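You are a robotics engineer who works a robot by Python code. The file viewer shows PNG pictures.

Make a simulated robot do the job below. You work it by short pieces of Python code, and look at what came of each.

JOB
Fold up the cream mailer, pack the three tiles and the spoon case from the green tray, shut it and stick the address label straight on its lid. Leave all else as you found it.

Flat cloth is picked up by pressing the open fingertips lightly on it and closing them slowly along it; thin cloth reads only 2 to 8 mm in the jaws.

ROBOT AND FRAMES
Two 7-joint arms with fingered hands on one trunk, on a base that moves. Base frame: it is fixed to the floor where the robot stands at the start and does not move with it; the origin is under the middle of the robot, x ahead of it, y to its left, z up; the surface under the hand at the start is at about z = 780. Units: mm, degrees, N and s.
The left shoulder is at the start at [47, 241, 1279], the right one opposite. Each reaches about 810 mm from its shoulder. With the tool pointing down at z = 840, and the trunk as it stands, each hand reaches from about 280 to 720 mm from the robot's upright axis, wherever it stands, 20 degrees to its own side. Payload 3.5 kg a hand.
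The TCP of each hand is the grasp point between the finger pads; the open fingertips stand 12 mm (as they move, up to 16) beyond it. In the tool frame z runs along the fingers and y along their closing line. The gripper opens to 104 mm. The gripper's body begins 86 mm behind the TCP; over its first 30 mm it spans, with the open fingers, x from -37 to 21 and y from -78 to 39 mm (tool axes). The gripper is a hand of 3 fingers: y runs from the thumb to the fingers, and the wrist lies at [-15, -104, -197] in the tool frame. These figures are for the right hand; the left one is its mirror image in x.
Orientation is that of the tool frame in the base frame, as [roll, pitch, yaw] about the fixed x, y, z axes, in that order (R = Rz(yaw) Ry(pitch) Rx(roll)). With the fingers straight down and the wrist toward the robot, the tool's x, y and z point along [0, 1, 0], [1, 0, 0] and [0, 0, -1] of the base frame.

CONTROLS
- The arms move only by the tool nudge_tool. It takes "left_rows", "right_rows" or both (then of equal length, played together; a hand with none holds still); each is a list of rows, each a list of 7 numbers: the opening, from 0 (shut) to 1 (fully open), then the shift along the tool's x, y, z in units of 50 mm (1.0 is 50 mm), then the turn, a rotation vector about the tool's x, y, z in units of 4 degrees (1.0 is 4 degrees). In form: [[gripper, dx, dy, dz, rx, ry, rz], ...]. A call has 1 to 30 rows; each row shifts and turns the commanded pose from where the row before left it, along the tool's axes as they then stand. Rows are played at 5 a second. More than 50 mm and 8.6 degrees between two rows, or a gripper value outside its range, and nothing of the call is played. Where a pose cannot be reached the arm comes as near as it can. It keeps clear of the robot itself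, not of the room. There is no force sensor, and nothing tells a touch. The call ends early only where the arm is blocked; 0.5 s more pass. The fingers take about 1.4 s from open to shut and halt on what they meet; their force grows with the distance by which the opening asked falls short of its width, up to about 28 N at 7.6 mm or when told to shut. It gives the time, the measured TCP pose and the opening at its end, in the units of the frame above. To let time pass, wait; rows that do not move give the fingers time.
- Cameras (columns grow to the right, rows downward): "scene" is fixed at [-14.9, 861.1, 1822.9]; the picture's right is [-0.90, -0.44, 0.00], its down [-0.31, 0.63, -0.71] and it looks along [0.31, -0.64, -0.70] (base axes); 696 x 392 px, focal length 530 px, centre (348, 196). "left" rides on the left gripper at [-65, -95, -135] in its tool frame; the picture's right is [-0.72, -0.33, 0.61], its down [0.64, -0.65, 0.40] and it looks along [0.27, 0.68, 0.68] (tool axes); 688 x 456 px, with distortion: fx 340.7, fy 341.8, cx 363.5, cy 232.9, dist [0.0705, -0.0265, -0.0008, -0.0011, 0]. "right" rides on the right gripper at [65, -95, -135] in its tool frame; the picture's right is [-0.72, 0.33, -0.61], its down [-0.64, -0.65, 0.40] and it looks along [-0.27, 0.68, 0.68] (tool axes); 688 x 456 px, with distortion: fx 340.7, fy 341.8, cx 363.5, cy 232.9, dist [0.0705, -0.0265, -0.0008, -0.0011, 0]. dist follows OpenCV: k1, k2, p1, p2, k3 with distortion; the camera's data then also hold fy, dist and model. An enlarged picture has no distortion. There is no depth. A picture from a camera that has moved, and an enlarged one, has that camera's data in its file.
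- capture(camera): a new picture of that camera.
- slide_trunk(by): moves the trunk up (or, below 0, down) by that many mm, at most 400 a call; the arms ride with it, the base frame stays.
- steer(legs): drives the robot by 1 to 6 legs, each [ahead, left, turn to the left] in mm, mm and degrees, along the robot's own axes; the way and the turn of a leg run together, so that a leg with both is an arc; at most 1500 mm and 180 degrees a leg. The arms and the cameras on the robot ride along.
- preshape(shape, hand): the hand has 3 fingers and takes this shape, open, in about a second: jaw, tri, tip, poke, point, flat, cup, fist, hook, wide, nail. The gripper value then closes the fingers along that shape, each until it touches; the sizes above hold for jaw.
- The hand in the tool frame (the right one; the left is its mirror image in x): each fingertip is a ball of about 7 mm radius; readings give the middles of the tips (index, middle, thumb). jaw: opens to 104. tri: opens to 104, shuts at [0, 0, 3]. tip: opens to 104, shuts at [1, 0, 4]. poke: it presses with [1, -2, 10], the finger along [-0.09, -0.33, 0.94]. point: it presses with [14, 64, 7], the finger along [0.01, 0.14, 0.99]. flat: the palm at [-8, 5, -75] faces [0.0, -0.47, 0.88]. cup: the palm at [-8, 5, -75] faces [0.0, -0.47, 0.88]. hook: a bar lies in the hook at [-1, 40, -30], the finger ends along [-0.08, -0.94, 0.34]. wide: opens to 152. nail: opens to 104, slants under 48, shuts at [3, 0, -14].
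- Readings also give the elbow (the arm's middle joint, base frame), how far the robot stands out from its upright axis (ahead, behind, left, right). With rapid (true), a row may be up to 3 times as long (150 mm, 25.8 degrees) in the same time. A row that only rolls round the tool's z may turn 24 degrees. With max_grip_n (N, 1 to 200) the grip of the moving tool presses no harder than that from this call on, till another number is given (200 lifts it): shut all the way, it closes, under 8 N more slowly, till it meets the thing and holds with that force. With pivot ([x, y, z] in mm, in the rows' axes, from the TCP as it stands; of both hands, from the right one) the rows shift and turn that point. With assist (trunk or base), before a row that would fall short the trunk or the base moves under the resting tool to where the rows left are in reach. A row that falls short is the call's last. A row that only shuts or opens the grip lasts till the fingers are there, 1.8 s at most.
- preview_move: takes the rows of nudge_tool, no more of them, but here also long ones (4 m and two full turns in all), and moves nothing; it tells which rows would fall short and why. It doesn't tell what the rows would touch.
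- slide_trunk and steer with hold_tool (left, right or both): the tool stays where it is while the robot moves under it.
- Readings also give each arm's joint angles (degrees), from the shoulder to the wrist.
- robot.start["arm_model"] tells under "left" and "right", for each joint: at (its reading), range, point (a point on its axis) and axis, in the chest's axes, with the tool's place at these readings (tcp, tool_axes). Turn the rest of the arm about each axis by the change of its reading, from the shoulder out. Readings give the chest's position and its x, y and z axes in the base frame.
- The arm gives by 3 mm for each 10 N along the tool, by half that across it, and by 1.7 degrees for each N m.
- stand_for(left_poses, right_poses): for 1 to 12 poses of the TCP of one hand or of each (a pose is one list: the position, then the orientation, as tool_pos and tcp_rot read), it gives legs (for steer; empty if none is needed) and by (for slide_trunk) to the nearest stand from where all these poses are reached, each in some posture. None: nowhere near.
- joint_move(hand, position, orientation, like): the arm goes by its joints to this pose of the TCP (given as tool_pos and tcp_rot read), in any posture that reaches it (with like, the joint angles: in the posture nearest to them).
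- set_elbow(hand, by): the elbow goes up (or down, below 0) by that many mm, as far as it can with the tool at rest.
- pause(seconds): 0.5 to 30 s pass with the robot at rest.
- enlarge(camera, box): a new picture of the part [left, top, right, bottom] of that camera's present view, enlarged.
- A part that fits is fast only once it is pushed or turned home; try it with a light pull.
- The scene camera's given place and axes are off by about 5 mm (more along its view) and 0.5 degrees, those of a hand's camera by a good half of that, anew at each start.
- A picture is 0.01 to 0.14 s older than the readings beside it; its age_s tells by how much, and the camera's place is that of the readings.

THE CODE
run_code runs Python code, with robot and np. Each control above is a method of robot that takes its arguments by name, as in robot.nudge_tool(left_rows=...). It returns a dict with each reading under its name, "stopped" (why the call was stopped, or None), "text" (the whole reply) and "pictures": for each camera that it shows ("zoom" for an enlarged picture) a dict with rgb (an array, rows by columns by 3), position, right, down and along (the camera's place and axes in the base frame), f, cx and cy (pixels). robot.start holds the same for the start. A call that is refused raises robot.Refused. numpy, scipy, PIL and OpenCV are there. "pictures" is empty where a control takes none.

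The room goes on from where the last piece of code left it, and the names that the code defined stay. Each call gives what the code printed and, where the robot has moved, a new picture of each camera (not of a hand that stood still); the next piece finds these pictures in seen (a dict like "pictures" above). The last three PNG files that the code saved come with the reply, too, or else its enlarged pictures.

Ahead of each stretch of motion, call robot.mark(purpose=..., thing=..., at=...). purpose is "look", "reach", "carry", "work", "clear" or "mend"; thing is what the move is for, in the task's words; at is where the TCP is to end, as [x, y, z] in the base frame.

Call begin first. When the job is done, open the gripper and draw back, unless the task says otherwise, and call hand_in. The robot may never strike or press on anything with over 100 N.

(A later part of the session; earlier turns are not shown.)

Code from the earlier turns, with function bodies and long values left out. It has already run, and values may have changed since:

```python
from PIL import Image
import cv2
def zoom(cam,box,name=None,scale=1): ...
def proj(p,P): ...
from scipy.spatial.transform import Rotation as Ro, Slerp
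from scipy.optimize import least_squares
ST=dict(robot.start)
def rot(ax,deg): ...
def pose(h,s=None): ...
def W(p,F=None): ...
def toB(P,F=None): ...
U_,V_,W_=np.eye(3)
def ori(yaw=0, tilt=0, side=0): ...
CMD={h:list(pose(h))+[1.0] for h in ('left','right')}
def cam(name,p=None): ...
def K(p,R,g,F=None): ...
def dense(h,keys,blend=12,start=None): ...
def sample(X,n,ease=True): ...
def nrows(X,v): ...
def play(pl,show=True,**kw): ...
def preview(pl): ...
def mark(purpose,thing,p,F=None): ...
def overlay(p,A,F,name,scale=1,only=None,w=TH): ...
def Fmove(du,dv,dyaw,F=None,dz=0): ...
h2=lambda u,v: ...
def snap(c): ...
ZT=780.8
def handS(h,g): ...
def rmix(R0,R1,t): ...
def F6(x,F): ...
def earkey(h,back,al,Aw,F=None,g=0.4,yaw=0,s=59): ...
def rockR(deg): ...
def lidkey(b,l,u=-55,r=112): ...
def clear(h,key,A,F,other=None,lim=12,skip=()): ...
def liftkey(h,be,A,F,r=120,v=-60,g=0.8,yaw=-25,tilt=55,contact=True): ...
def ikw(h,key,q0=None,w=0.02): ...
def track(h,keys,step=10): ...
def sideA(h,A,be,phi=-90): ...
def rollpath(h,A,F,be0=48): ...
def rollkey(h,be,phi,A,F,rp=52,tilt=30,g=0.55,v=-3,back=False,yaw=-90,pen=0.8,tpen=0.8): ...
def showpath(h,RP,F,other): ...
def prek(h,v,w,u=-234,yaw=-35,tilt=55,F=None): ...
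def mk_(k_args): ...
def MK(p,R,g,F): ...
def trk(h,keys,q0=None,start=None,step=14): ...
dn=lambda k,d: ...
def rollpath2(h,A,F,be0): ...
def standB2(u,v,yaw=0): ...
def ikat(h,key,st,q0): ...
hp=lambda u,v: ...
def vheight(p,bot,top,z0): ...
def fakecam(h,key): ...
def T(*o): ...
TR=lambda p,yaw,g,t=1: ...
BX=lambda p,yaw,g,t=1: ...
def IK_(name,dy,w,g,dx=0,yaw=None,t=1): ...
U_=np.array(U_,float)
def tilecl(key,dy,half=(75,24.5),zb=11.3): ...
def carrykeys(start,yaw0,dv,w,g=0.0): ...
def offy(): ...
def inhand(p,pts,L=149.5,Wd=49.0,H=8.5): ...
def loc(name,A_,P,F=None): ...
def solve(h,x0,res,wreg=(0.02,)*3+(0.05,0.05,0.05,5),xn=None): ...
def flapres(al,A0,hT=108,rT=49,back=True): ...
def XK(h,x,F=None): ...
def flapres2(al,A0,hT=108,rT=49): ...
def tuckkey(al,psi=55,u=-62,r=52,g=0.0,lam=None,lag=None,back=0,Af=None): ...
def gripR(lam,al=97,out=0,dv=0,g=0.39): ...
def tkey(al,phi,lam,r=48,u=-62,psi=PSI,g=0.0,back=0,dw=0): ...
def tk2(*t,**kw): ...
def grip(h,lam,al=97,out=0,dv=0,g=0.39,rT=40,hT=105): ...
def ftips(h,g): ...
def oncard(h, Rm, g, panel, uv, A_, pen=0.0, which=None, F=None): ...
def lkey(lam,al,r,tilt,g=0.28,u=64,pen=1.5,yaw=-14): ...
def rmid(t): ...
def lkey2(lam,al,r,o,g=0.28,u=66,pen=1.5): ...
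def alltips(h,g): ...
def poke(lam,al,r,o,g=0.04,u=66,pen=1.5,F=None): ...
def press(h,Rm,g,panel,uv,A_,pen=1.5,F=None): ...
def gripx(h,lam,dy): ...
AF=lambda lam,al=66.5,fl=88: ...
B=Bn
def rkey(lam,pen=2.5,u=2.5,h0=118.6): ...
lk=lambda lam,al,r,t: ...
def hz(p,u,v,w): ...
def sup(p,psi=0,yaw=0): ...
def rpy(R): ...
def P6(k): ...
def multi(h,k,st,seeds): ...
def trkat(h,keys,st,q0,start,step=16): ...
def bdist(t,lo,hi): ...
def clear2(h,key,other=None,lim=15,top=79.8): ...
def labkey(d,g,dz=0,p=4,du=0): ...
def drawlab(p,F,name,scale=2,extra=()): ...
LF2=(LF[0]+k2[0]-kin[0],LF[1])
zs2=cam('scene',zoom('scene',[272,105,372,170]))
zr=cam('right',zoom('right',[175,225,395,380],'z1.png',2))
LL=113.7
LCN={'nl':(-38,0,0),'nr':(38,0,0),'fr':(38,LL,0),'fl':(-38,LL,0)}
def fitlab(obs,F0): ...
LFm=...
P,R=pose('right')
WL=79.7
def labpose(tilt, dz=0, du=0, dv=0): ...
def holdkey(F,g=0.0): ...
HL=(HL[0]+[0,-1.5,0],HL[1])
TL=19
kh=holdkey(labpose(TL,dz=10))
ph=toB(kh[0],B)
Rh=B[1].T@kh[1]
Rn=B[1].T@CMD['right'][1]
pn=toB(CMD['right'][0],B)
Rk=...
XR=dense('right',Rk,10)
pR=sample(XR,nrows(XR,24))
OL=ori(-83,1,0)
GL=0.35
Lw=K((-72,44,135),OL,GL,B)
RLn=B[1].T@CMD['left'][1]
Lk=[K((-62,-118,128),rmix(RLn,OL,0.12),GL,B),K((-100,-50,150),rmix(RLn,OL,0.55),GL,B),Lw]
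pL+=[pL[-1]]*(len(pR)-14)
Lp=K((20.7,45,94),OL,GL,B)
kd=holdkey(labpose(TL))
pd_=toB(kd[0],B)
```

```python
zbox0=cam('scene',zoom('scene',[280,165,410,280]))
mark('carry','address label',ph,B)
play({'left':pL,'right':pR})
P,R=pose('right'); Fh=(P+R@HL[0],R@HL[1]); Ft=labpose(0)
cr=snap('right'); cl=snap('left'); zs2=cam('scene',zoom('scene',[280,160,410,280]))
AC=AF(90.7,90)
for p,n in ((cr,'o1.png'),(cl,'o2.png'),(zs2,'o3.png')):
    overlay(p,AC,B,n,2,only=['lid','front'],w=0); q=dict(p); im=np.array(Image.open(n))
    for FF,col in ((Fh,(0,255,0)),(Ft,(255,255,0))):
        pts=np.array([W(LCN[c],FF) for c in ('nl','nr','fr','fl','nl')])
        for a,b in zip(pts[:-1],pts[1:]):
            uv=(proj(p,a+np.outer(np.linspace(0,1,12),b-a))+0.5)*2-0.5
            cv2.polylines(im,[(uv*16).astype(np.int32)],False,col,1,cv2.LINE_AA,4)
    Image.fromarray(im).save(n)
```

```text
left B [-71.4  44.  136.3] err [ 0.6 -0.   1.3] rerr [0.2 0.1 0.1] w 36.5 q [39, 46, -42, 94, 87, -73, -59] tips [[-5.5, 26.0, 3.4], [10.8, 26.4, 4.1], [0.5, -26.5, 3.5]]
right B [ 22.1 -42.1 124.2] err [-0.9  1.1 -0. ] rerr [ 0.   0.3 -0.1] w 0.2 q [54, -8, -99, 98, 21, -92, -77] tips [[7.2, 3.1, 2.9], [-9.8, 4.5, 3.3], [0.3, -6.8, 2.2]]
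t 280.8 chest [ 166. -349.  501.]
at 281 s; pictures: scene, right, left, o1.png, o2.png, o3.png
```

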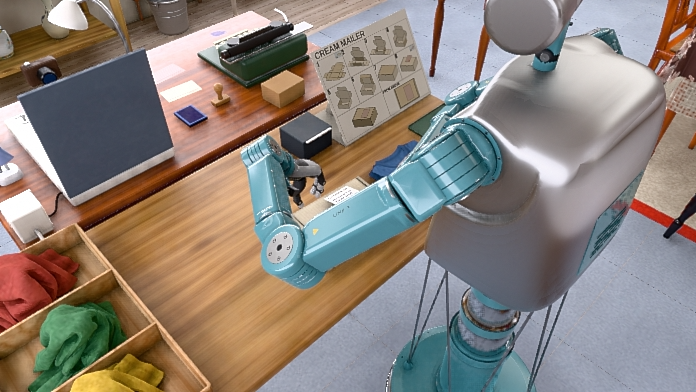

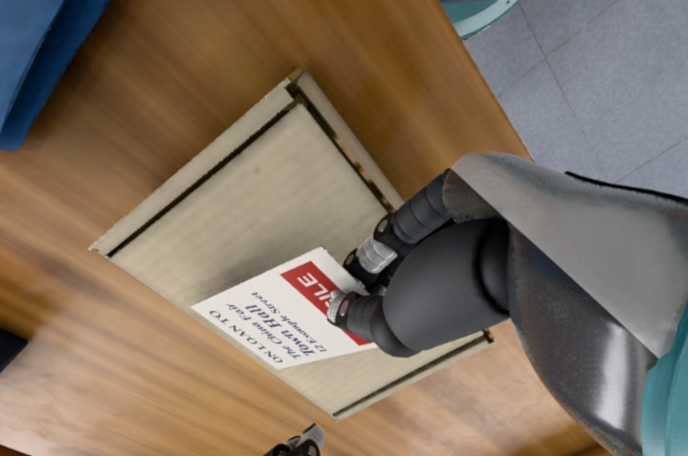

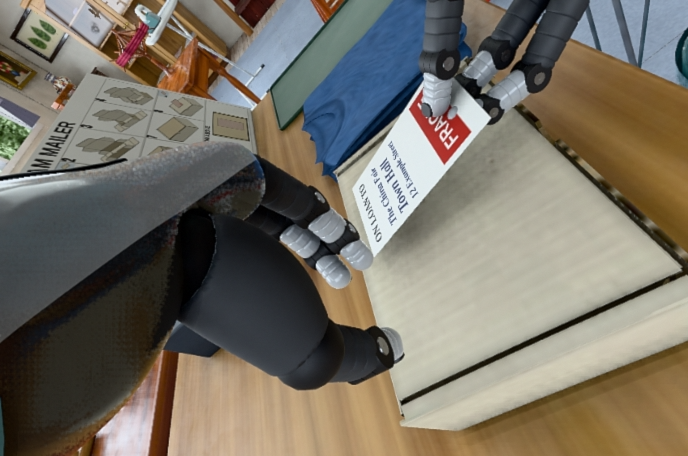

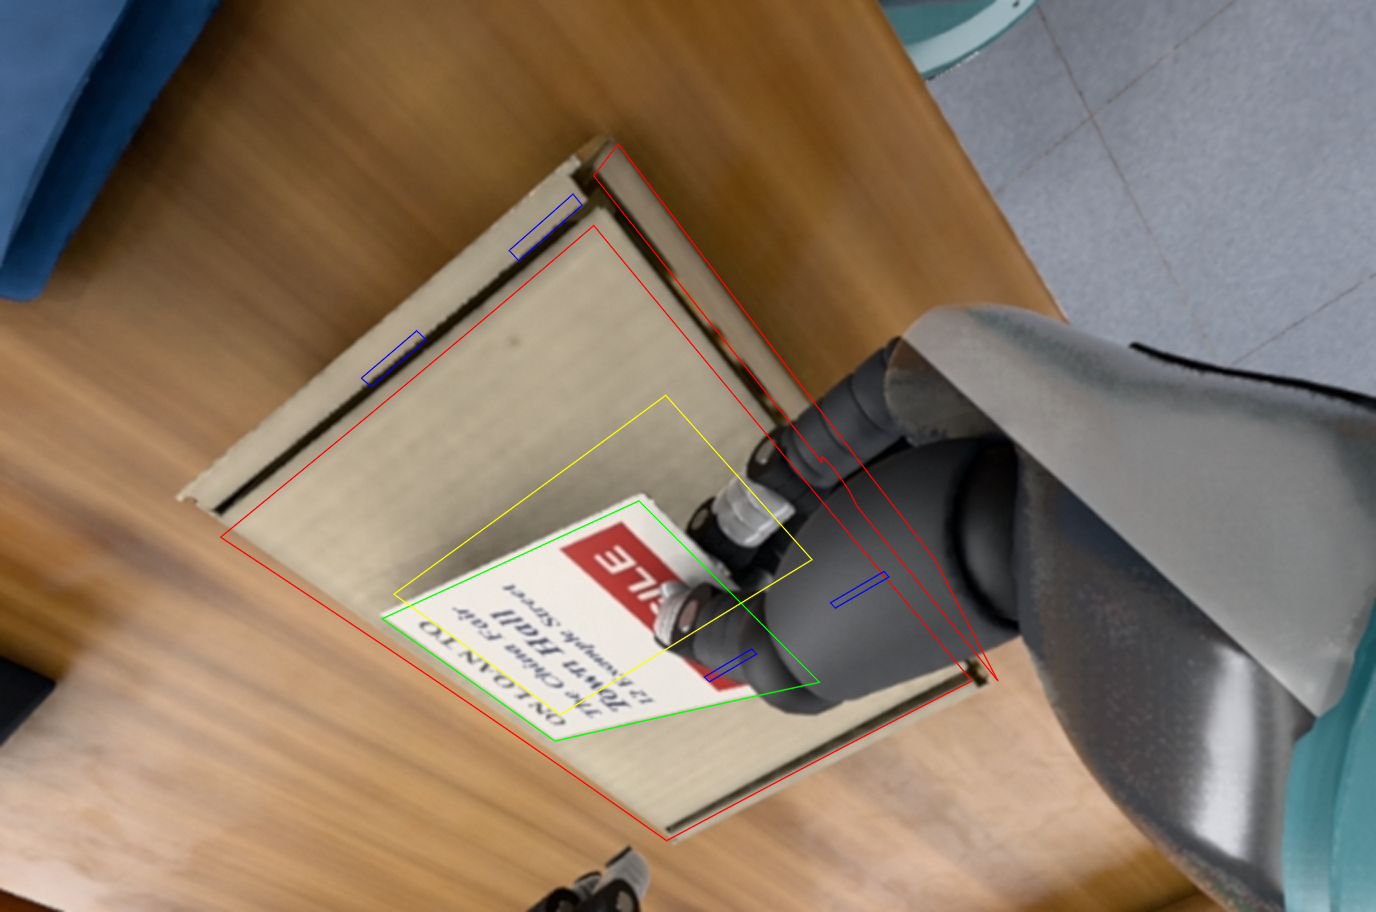

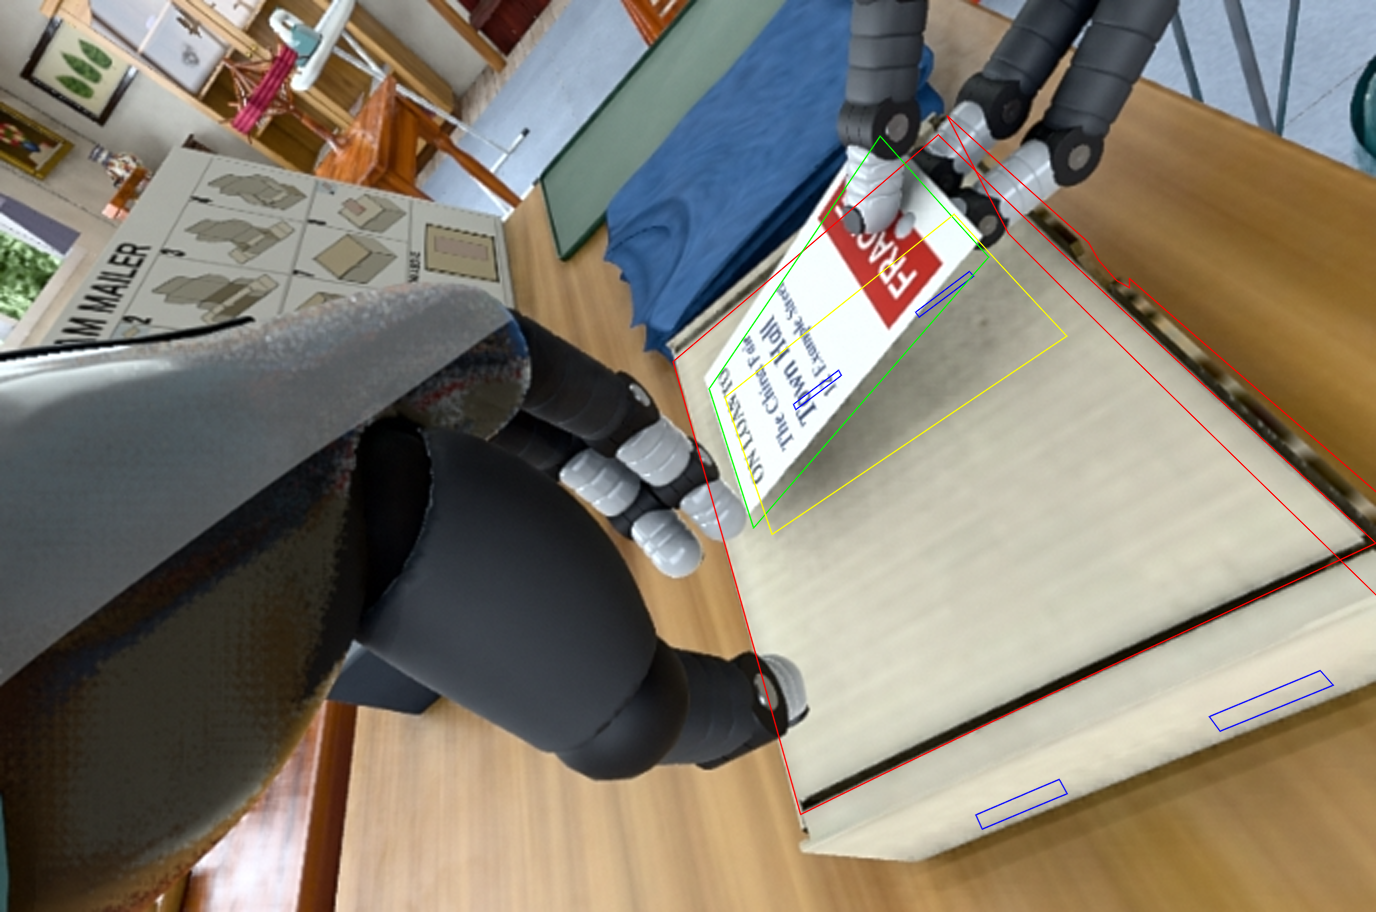

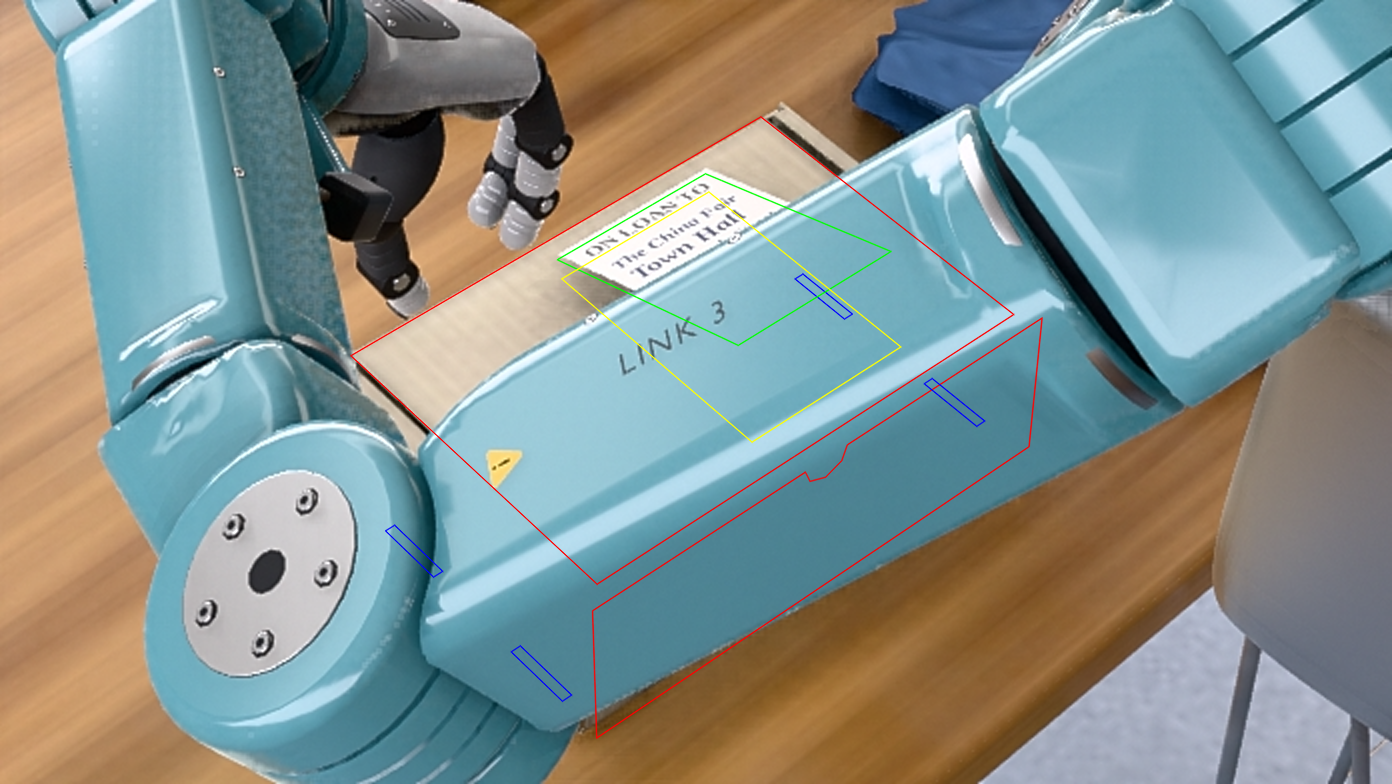

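```python
zr=cam('right',zoom('right',[60,50,530,440],'z1.png',2)); zl=cam('left',zoom('left',[310,40,688,440],'z2.png',2)); zs3=cam('scene',zoom('scene',[295,168,375,225],'z3.png',2))
print(zr['rgb'].shape,zl['rgb'].shape)
```

```text
(452, 688, 3) (452, 688, 3)
at 281 s; pictures: z1.png, z2.png, z3.png
```

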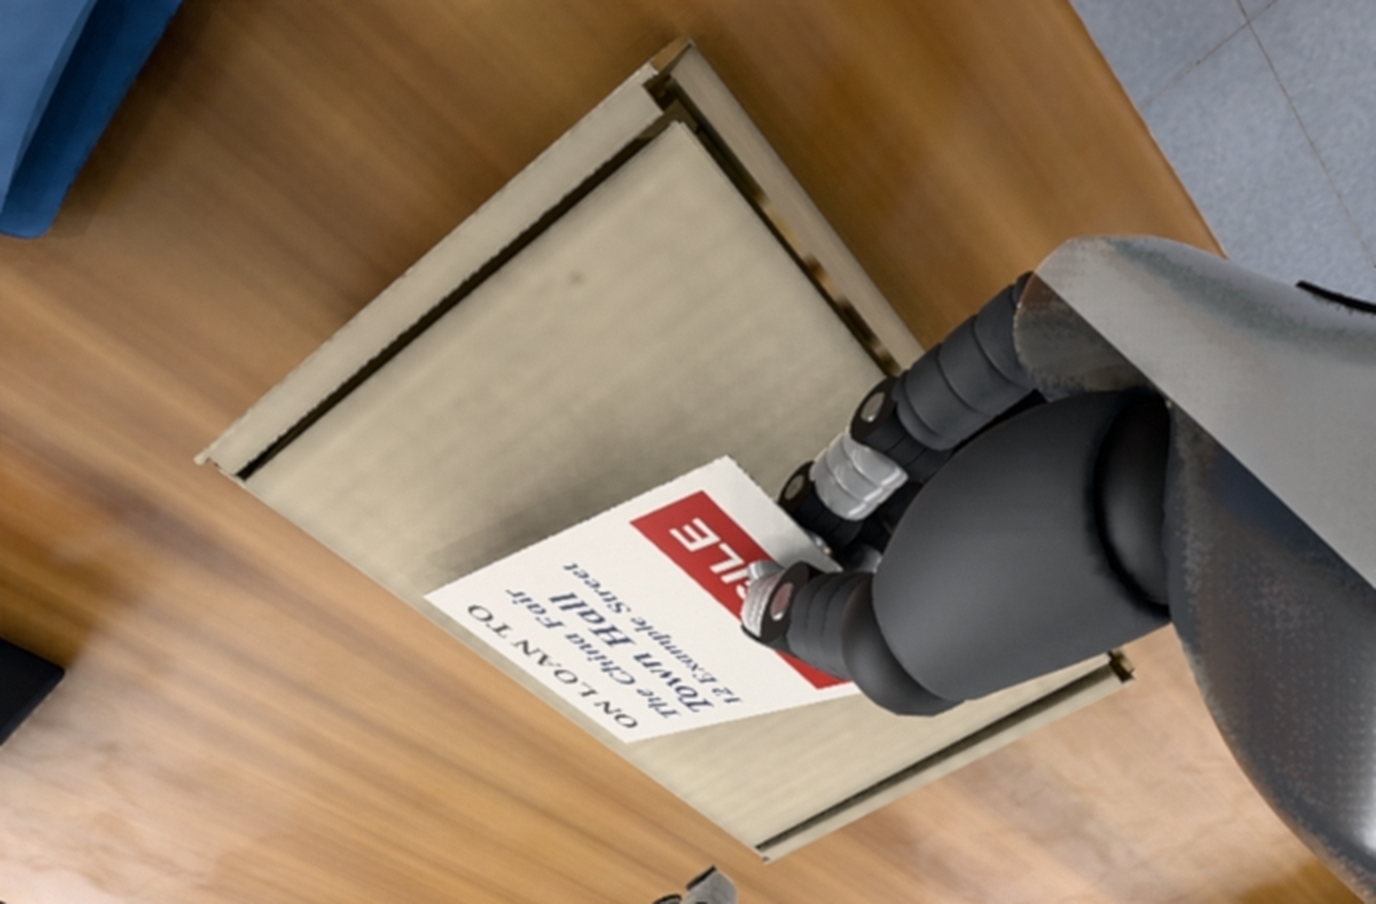

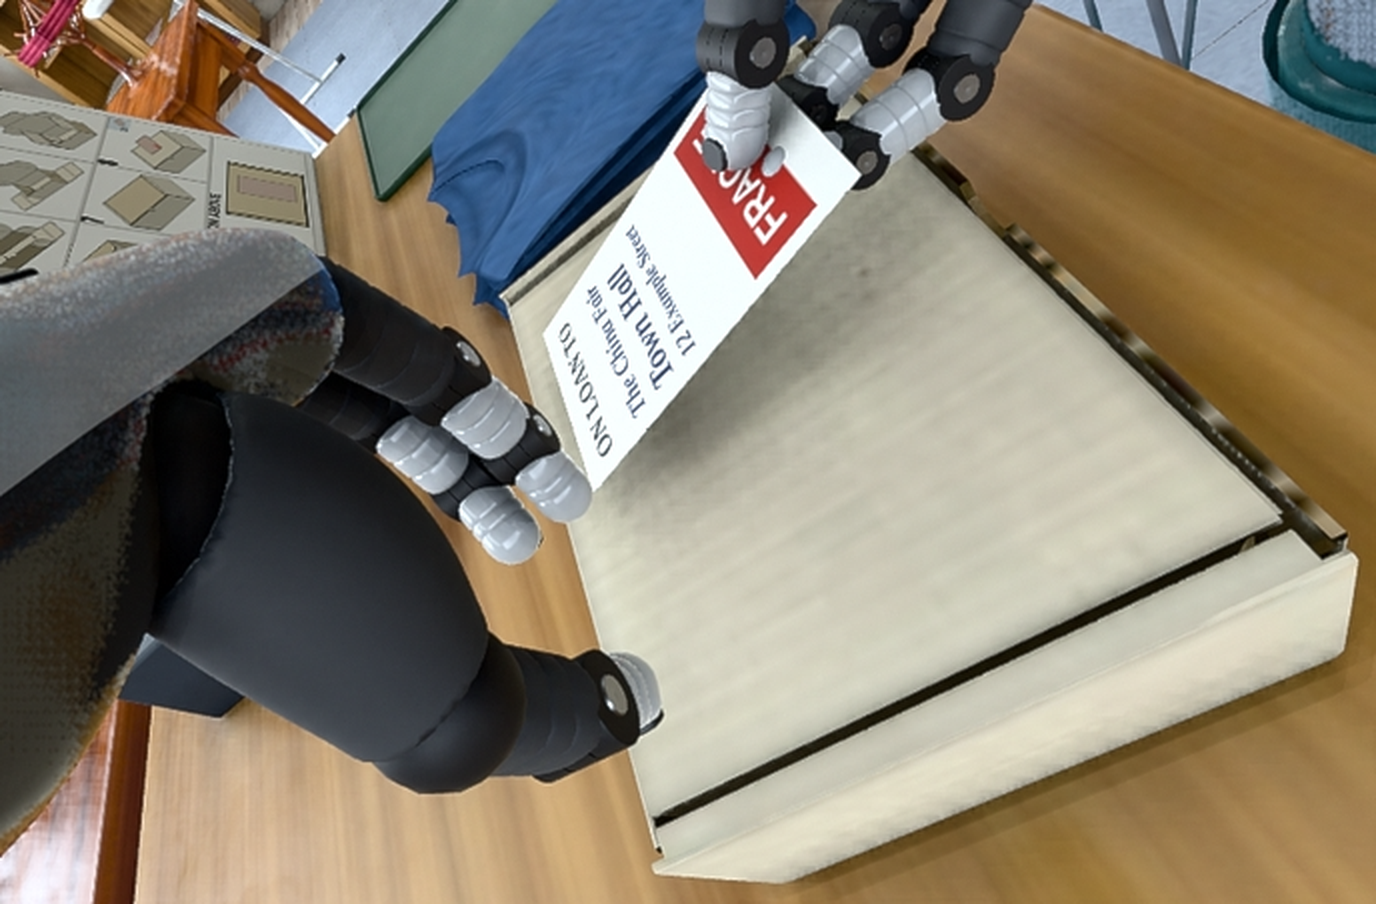

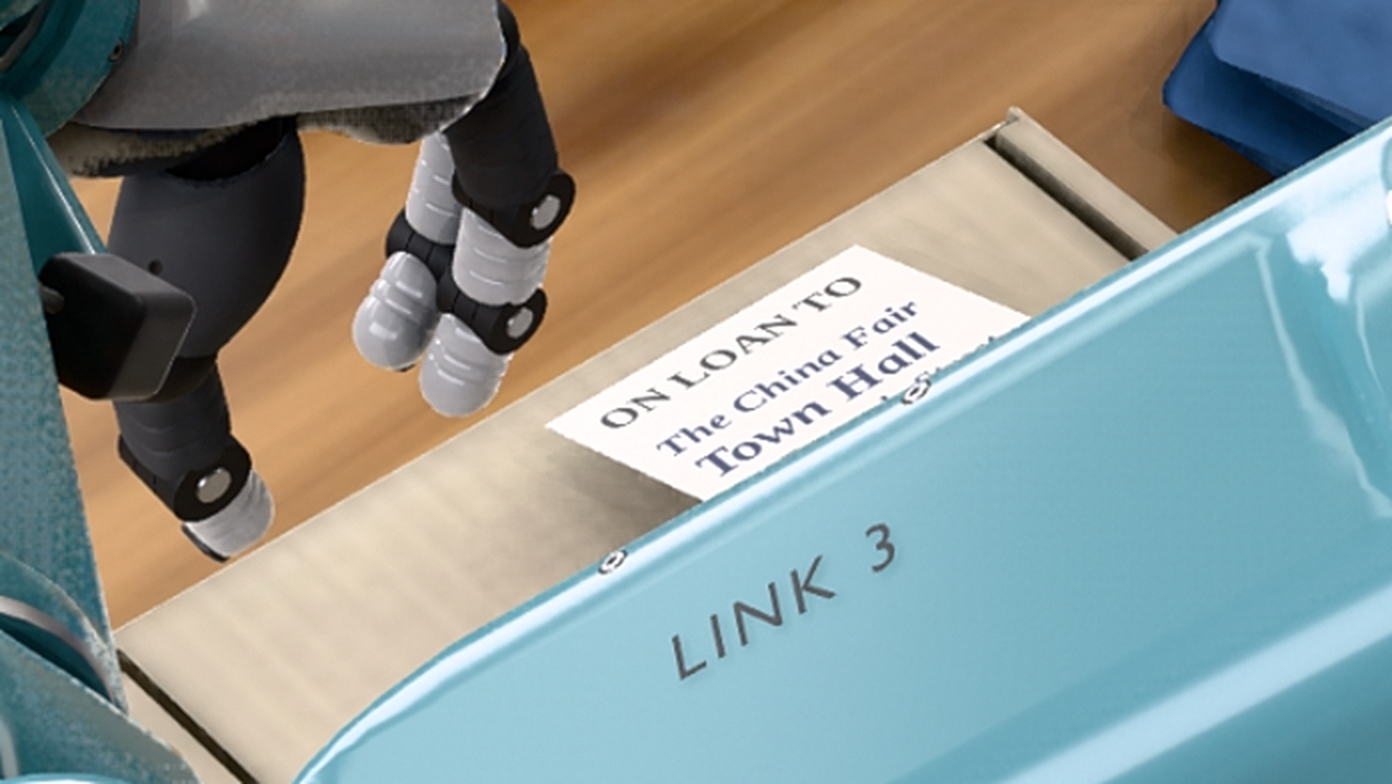

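```python
def joint(pics,lidobs,labobs,F0,flat=False):
    def unpack(x):
        FB=F6([x[0],x[1],x[2],x[3],x[4],x[5]],B); FL=F6(x[6:12],F0); ps=[]
        for i,p in enumerate(pics):
            c=x[14+6*i:20+6*i]; Rc=Ro.from_rotvec(np.radians(c[3:])).as_matrix()
            ps.append(dict(p,position=np.array(p['position'])+c[:3],right=Rc@p['right'],down=Rc@p['down'],along=Rc@p['along']))
        return FB,FL,ps
    def f(x):
        FB,FL,ps=unpack(x); r=[x[:2]/10,[x[2]/1.5,x[3]/0.7,x[4]/0.2,x[5]/3],x[6:12]/10,x[12:14]/2]
        for i in range(len(pics)): r+= [x[14+6*i:17+6*i]/2,x[17+6*i:20+6*i]/0.35]
        for i,(su,sv),uv in lidobs:
            P=W((su*(105+x[12]),77.5 if sv>0 else -73-x[13],79.6 if sv>0 else 77.8),FB); r.append((proj(ps[i],P)-np.array(h2(*uv)))*np.linalg.norm(P-ps[i]['position'])/ps[i]['f']/0.8)
        for i,n,uv in labobs:
            P=W(LCN[n],FL); r.append((proj(ps[i],P)-np.array(h2(*uv)))*np.linalg.norm(P-ps[i]['position'])/ps[i]['f']/0.5)
        return np.concatenate(r)
    s=least_squares(f,np.zeros(14+6*len(pics))); FB,FL,ps=unpack(s.x); x=s.x
    print('box',x[:6].round(1),'dims',x[12:14].round(1),'cams',x[14:].reshape(-1,6).round(1).tolist())
    print('res',np.linalg.norm(f(x)[14+6*len(pics):].reshape(-1,2),axis=1).round(1))
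    cs={n:toB(W(c,FL),FB).round(1).tolist() for n,c in LCN.items()}; print(cs)
    print('label rpy in box',Ro.from_matrix(FB[1].T@FL[1]).as_euler('yxz',degrees=True).round(2))
    return FB,FL
lidobs=[(0,(1,1),(246,479)),(0,(1,-1),(677,121)),(0,(-1,1),(759,846)),(0,(-1,-1),(1105,662)),(1,(-1,1),(657,819)),(1,(-1,-1),(1279,517)),(1,(1,1),(509,307)),(2,(1,1),(987,141)),(2,(-1,1),(120,648))]
labobs=[(0,'nr',(727,456)),(0,'fr',(424,596)),(0,'fl',(625,742)),(1,'nl',(860,176)),(1,'fl',(594,491)),(1,'fr',(543,335)),(2,'fl',(545,426)),(2,'fr',(856,245))]
FBj,FLj=joint([zr,zl,zs3],lidobs,labobs,Fh)
```

```text
box [ 2.7 -2.8 -1.6  0.2 -0.  -0.4] dims [ 0.4 -3.2] cams [[0.1, -1.2, 2.0, 0.0, -0.1, 0.3], [0.3, 1.2, 0.3, 0.0, 0.0, -0.2], [-0.1, 0.2, 0.3, 0.0, -0.1, -0.2]]
res [0.5 0.9 1.1 1.2 0.9 0.3 0.8 0.3 1.1 0.  0.4 0.5 0.2 1.2 0.3 0.4 0.5]
{'nl': [-18.3, -48.7, 132.5], 'nr': [57.7, -48.2, 131.9], 'fr': [56.8, 59.2, 94.6], 'fl': [-19.2, 58.7, 95.3]}
label rpy in box [  0.5  -19.12   0.5 ]
at 281 s; pictures: none, as the robot has not moved
```

```python
BJ=Fmove(2.7,-2.0,-0.4,B,-1.2)
TL=22
Rl=FBj[1]@rot(U_,-TL); far=W((20.7,58,79.6),FBj); Fd=(far-Rl@np.array([0,LL,0]),Rl)
Q=Fd[1]@FLj[1].T; kd=(Fd[0]+Q@(CMD['right'][0]-FLj[0]),Q@CMD['right'][1],0.0)
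print(toB(kd[0],B).round(1),clear2('right',kd,lim=14,top=77.5))
kmid=(kd[0]+[0,0,5],kd[1],0.0)
pR=sample(dense('right',[kmid,kd],1),5)
N_,X_,r_=handS('left',GL); print((X_[(N_=='ftip')|(N_=='ttip')]@OL.T).round(1))
Lp=K((21.5,48.5,93.5),OL,GL,BJ)
Lk=[K((0,48,128),OL,GL,BJ),K((21.5,48.5,104),OL,GL,BJ),Lp]
pL=sample(dense('left',Lk[:2],8),6)+sample(dense('left',[Lp],0,start=Lk[1]),3)
preview({'right':pR+[kd]*9,'left':[tuple(CMD['left'])]*5+pL})
mark('carry','address label',toB(kd[0],B),B)
play({'right':pR},False)
mark('reach','address label',toB(Lp[0],B),B)
play({'left':pL})
cr=snap('right'); cl=snap('left'); drawlab(cr,Fd,'o1.png'); drawlab(cl,Fd,'o2.png')
```

```text
[ 24.1 -42.4 113.8] fing-BOX:9
[[ 25.6  -2.9  -3.8]
 [ 23.9  14.   -3.6]
 [-25.9  -3.2  -3.7]]
14 every row is in reach
left fingertips at the last pose, as now bent (base frame): [[420.0, -32.0, 870.0], [436.0, -38.0, 870.0], [441.0, 15.0, 870.0]]
right fingertips at the last pose, as now bent (base frame): [[351.0, 20.0, 889.0], [354.0, 37.0, 889.0], [356.0, 24.0, 899.0]]
left B [25.2 47.7 93.6] err [0.7 1.4 1.3] rerr [ 0.2  0.1 -0.1] w 36.3 q [39, 33, -49, 92, 75, -68, -52] tips [[-5.5, 26.0, 3.4], [10.8, 26.4, 4.1], [0.5, -26.5, 3.5]]
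right B [ 22.6 -41.7 112.9] err [-1.5  0.6 -0.9] rerr [0.3 0.1 0.2] w 0.2 q [48, -7, -93, 96, 18, -92, -84] tips [[7.2, 3.1, 2.9], [-9.8, 4.5, 3.3], [0.3, -6.8, 2.2]]
t 284.1 chest [ 165. -348.  499.]
at 284 s; pictures: scene, right, left, o1.png, o2.png
```

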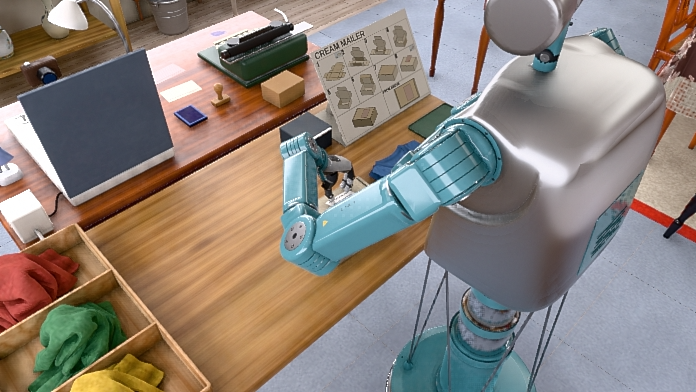

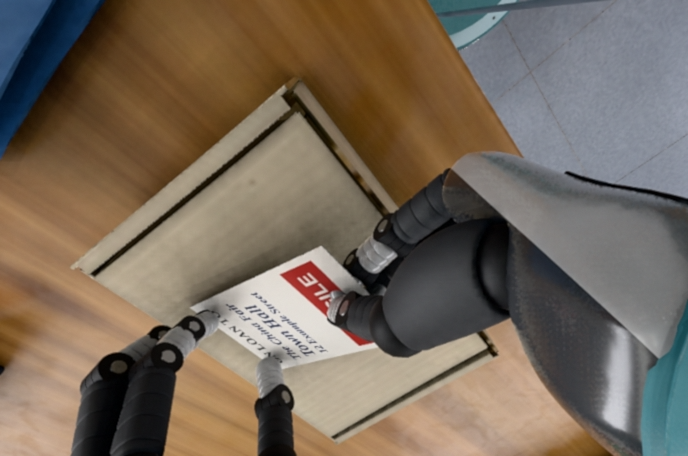

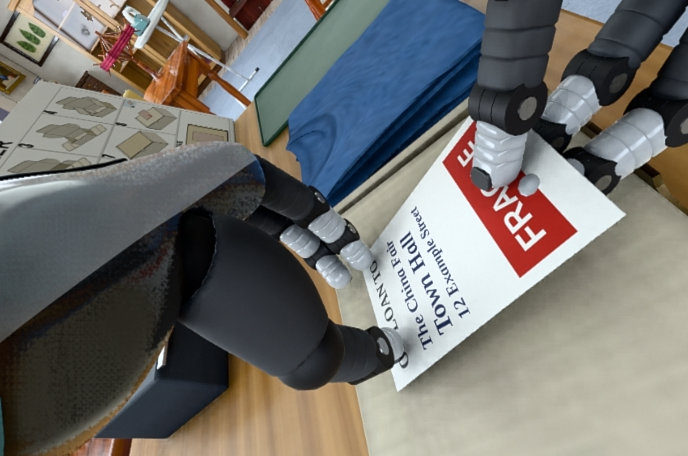

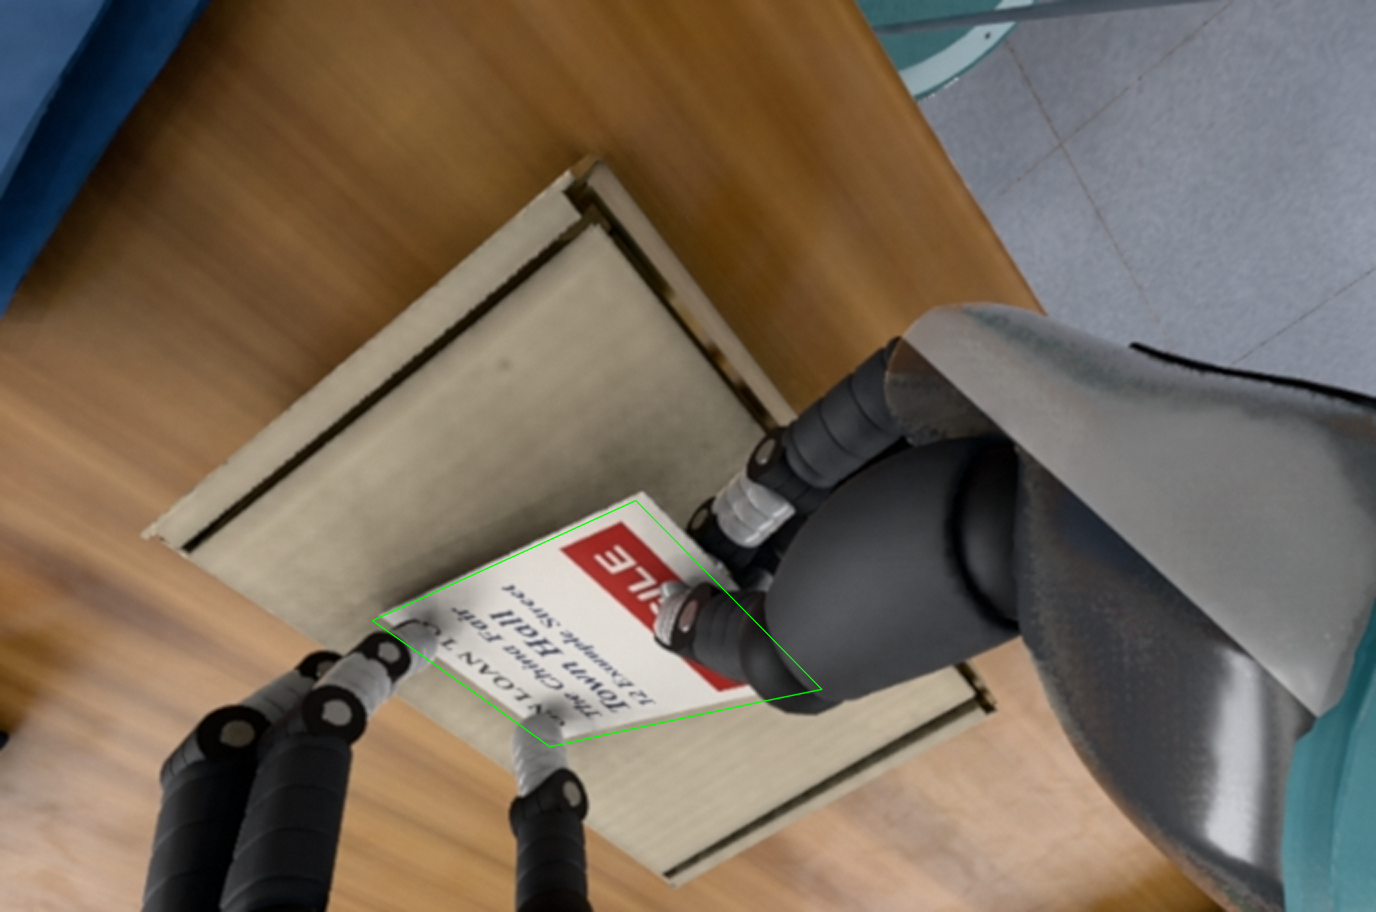

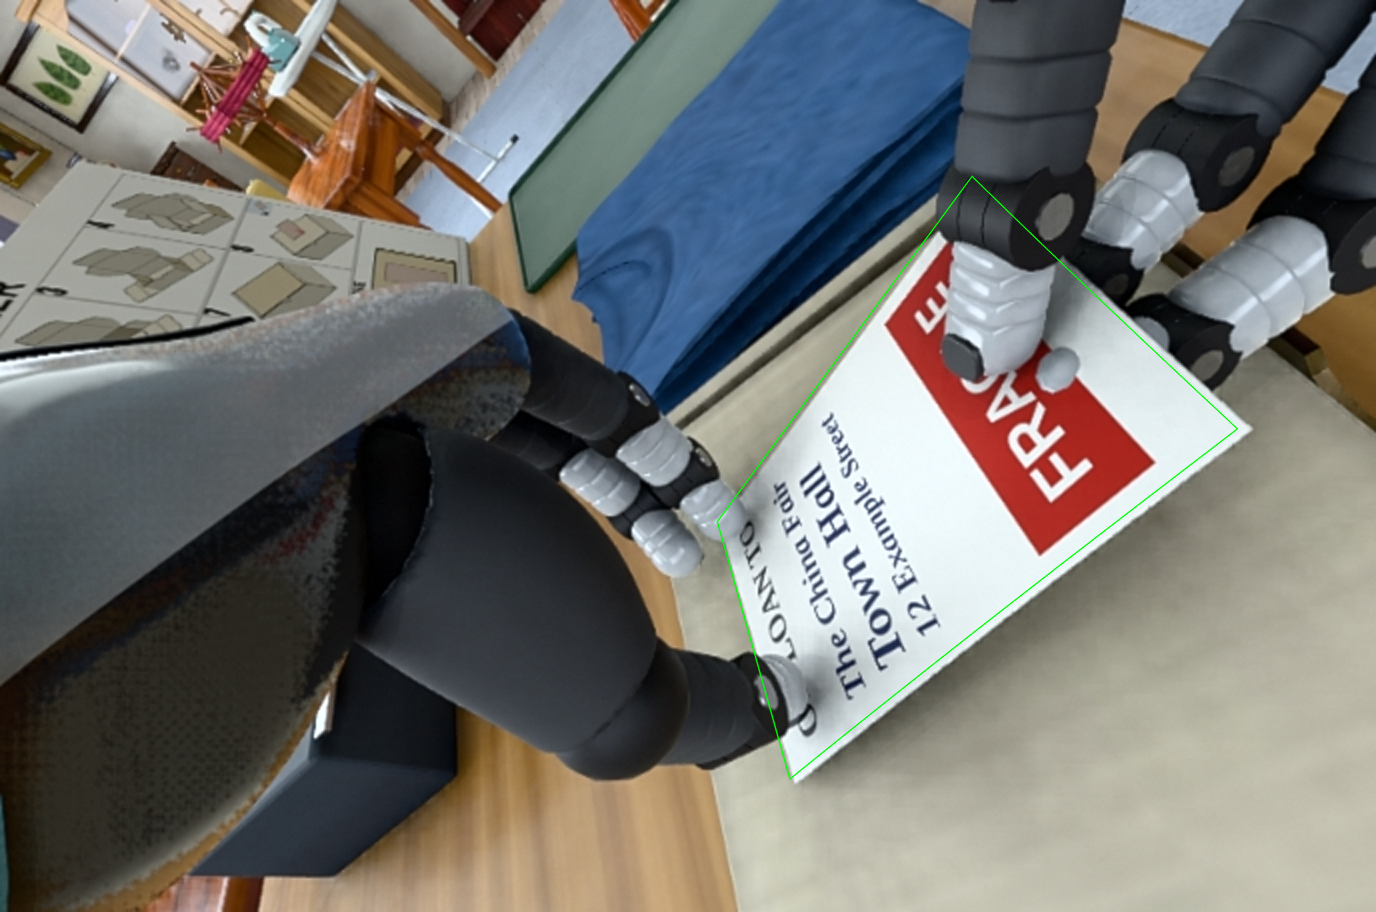

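```python
zr=cam('right',zoom('right',[170,290,310,390],'z1.png',2)); zl=cam('left',zoom('left',[330,225,470,405],'z2.png',2)); zs3=cam('scene',zoom('scene',[315,175,365,215],'z3.png',2))
P,R=pose('left'); print(toB(P+np.array(ST['left_fingertips'])@R.T,Fd).round(1))
```

```text
[[ 28.1 100.4   8. ]
 [ 26.5 115.7  13.4]
 [-24.7 100.4   7.1]]
at 284 s; pictures: z1.png, z2.png, z3.png
```

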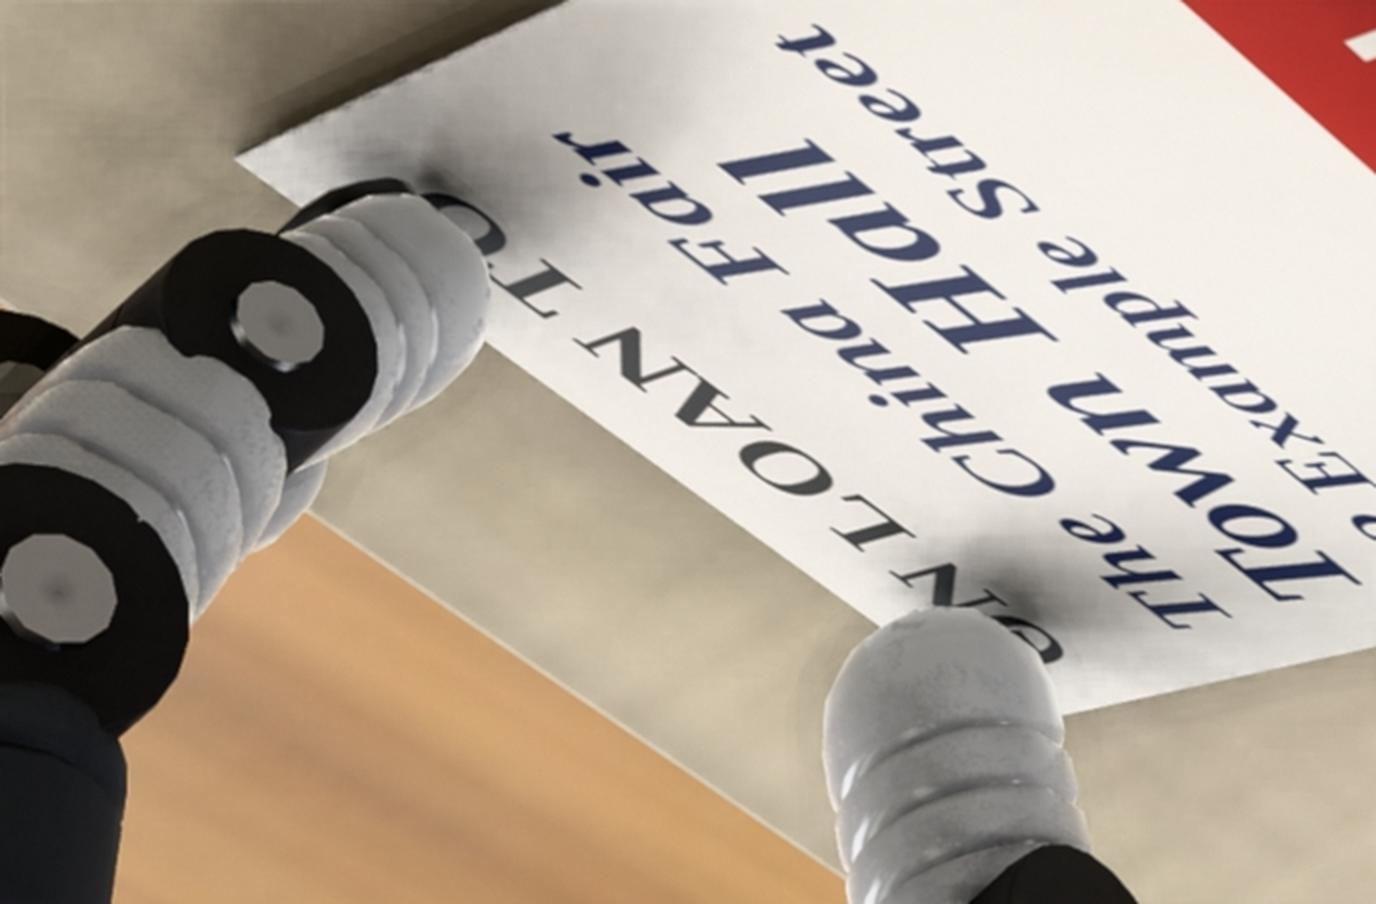

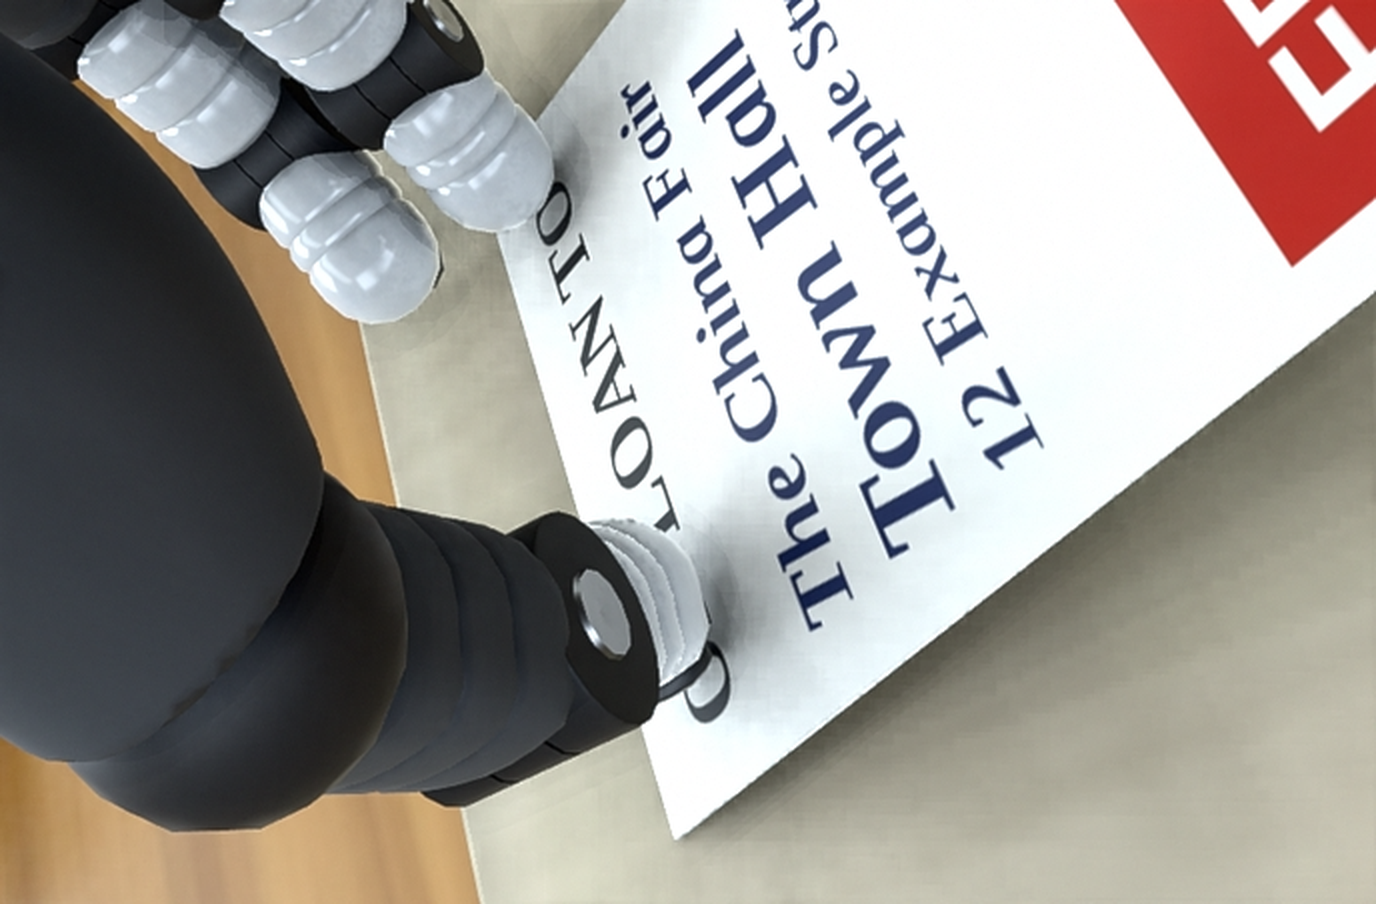

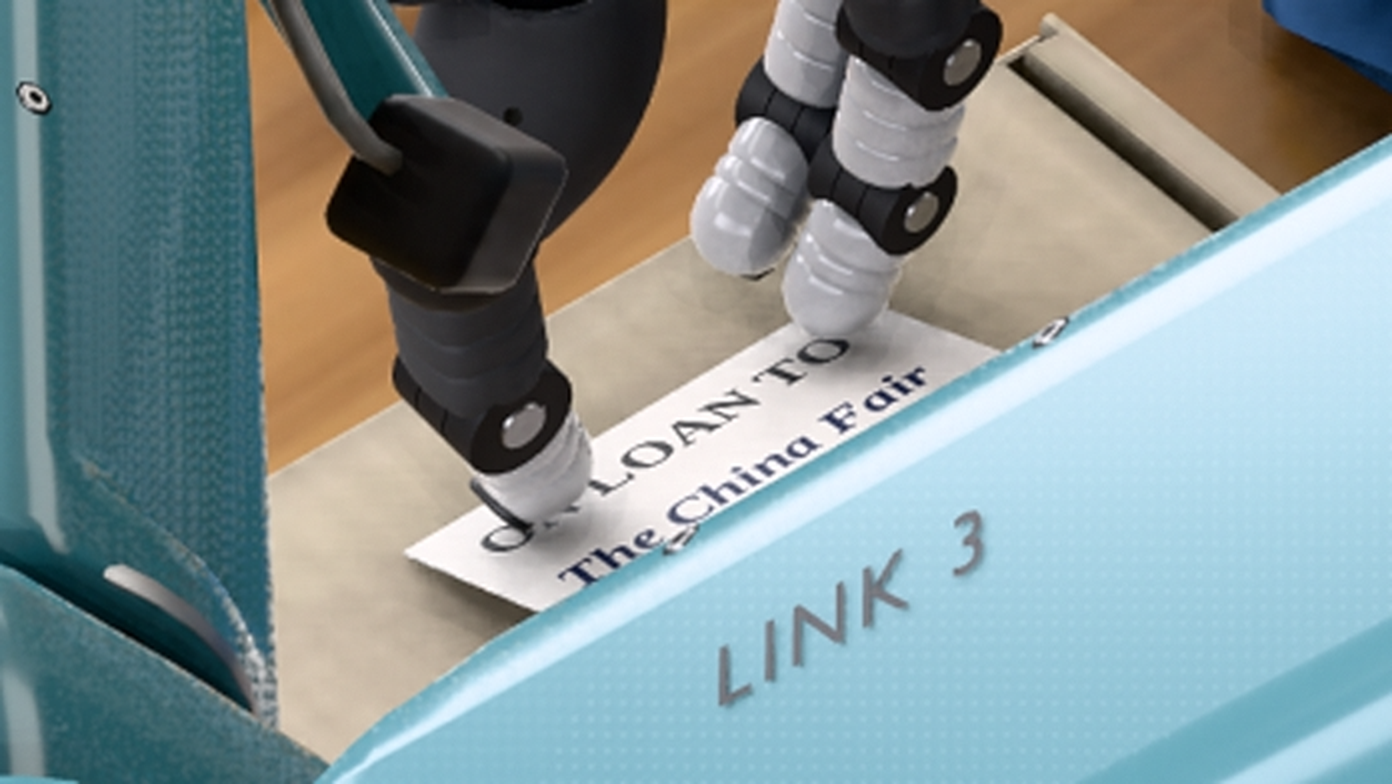

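```python
eL=tuple(CMD['left']); Ld=lambda dz,dv=-1.5:(eL[0]+B[1]@np.array([0,dv,dz]),eL[1],eL[2])
eR=tuple(CMD['right']); pd_=toB(eR[0],B); Rh=B[1].T@eR[1]; G=0.12
wk=[K(pd_+[0,-7,-2],rot(U_,-3)@Rh,G,B),K(pd_+[0,-15,-6],rot(U_,-6)@Rh,G,B),K(pd_+[0,-22,-11],rot(U_,-9)@Rh,G,B),K(pd_+[0,-30,-15],rot(U_,-12)@Rh,G,B),K(pd_+[2,-38,-16],rot(U_,-14)@Rh,G,B),K(pd_+[4,-43,-15],rot(U_,-15)@Rh,G,B)]
pR=[eR,eR,(eR[0],eR[1],G),(eR[0],eR[1],G)]+wk
pL=[Ld(-2.5),Ld(-4),Ld(-4.3),Ld(-4.6),Ld(-5.1),Ld(-6),Ld(-7.3),Ld(-8.5),Ld(-9),Ld(-9)]
print([clear2('right',k,lim=10,top=77.5) for k in wk])
r=preview({'left':pL,'right':pR}); assert 'every row is in reach' in r['text']
mark('work','address label',toB(pL[1][0],B),B)
play({'left':pL[:2]})
mark('clear','address label',toB(pR[-1][0],B),B)
play({'left':pL[2:],'right':pR[2:]})
Ft=(W((20.7,58-LL,78.2),FBj),FBj[1]@rot(U_,0.7))
cr=snap('right'); cl=snap('left'); drawlab(cr,Ft,'o1.png'); drawlab(cl,Ft,'o2.png')
```

```text
['fing-BOX:6', 'fing-BOX:3 ftip-BOX:9', 'fing-BOX:3 ftip-BOX:5', 'ftip-BOX:1 fing-BOX:2', 'ftip-BOX:2 fing-BOX:9', 'ftip-BOX:7']
10 every row is in reach
left fingertips at the last pose, as now bent (base frame): [[418.0, -32.0, 861.0], [435.0, -38.0, 861.0], [440.0, 15.0, 861.0]]
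right fingertips at the last pose, as now bent (base frame): [[309.0, 34.0, 873.0], [312.0, 51.0, 875.0], [316.0, 37.0, 882.0]]
left B [25.3 47.8 93.4] err [0.8 2.9 5.1] rerr [ 0.2  0.4 -0.1] w 36.3 q [40, 33, -49, 92, 75, -68, -52] tips [[-5.5, 26.0, 3.4], [10.8, 26.4, 4.1], [0.5, -26.5, 3.5]]
right B [ 22.8 -42.  112.4] err [-1.3  0.4 -1.4] rerr [ 0.3  0.1 -0. ] w 0.2 q [48, -7, -93, 96, 18, -92, -84] tips [[7.2, 3.1, 2.9], [-9.8, 4.5, 3.3], [0.3, -6.8, 2.2]]
t 285.0 chest [ 164. -349.  499.]
left B [25.9 46.3 88.3] err [1.3 1.4 5. ] rerr [ 0.1  0.3 -0.1] w 37.8 q [39, 32, -49, 91, 75, -68, -52] tips [[-5.5, 26.0, 3.4], [10.8, 26.4, 4.1], [-0.4, -27.0, 3.3]]
right B [ 28.1 -85.6  98.7] err [ 0.  -0.2 -0.1] rerr [-0.1 -0.3 -0.2] w 11.8 q [44, -6, -87, 97, 30, -94, -86] tips [[5.4, 13.7, 3.9], [-11.5, 13.9, 3.8], [-0.3, -14.7, 2.9]]
t 288.0 chest [ 163. -349.  499.]
at 288 s; pictures: scene, right, left, o1.png, o2.png
```

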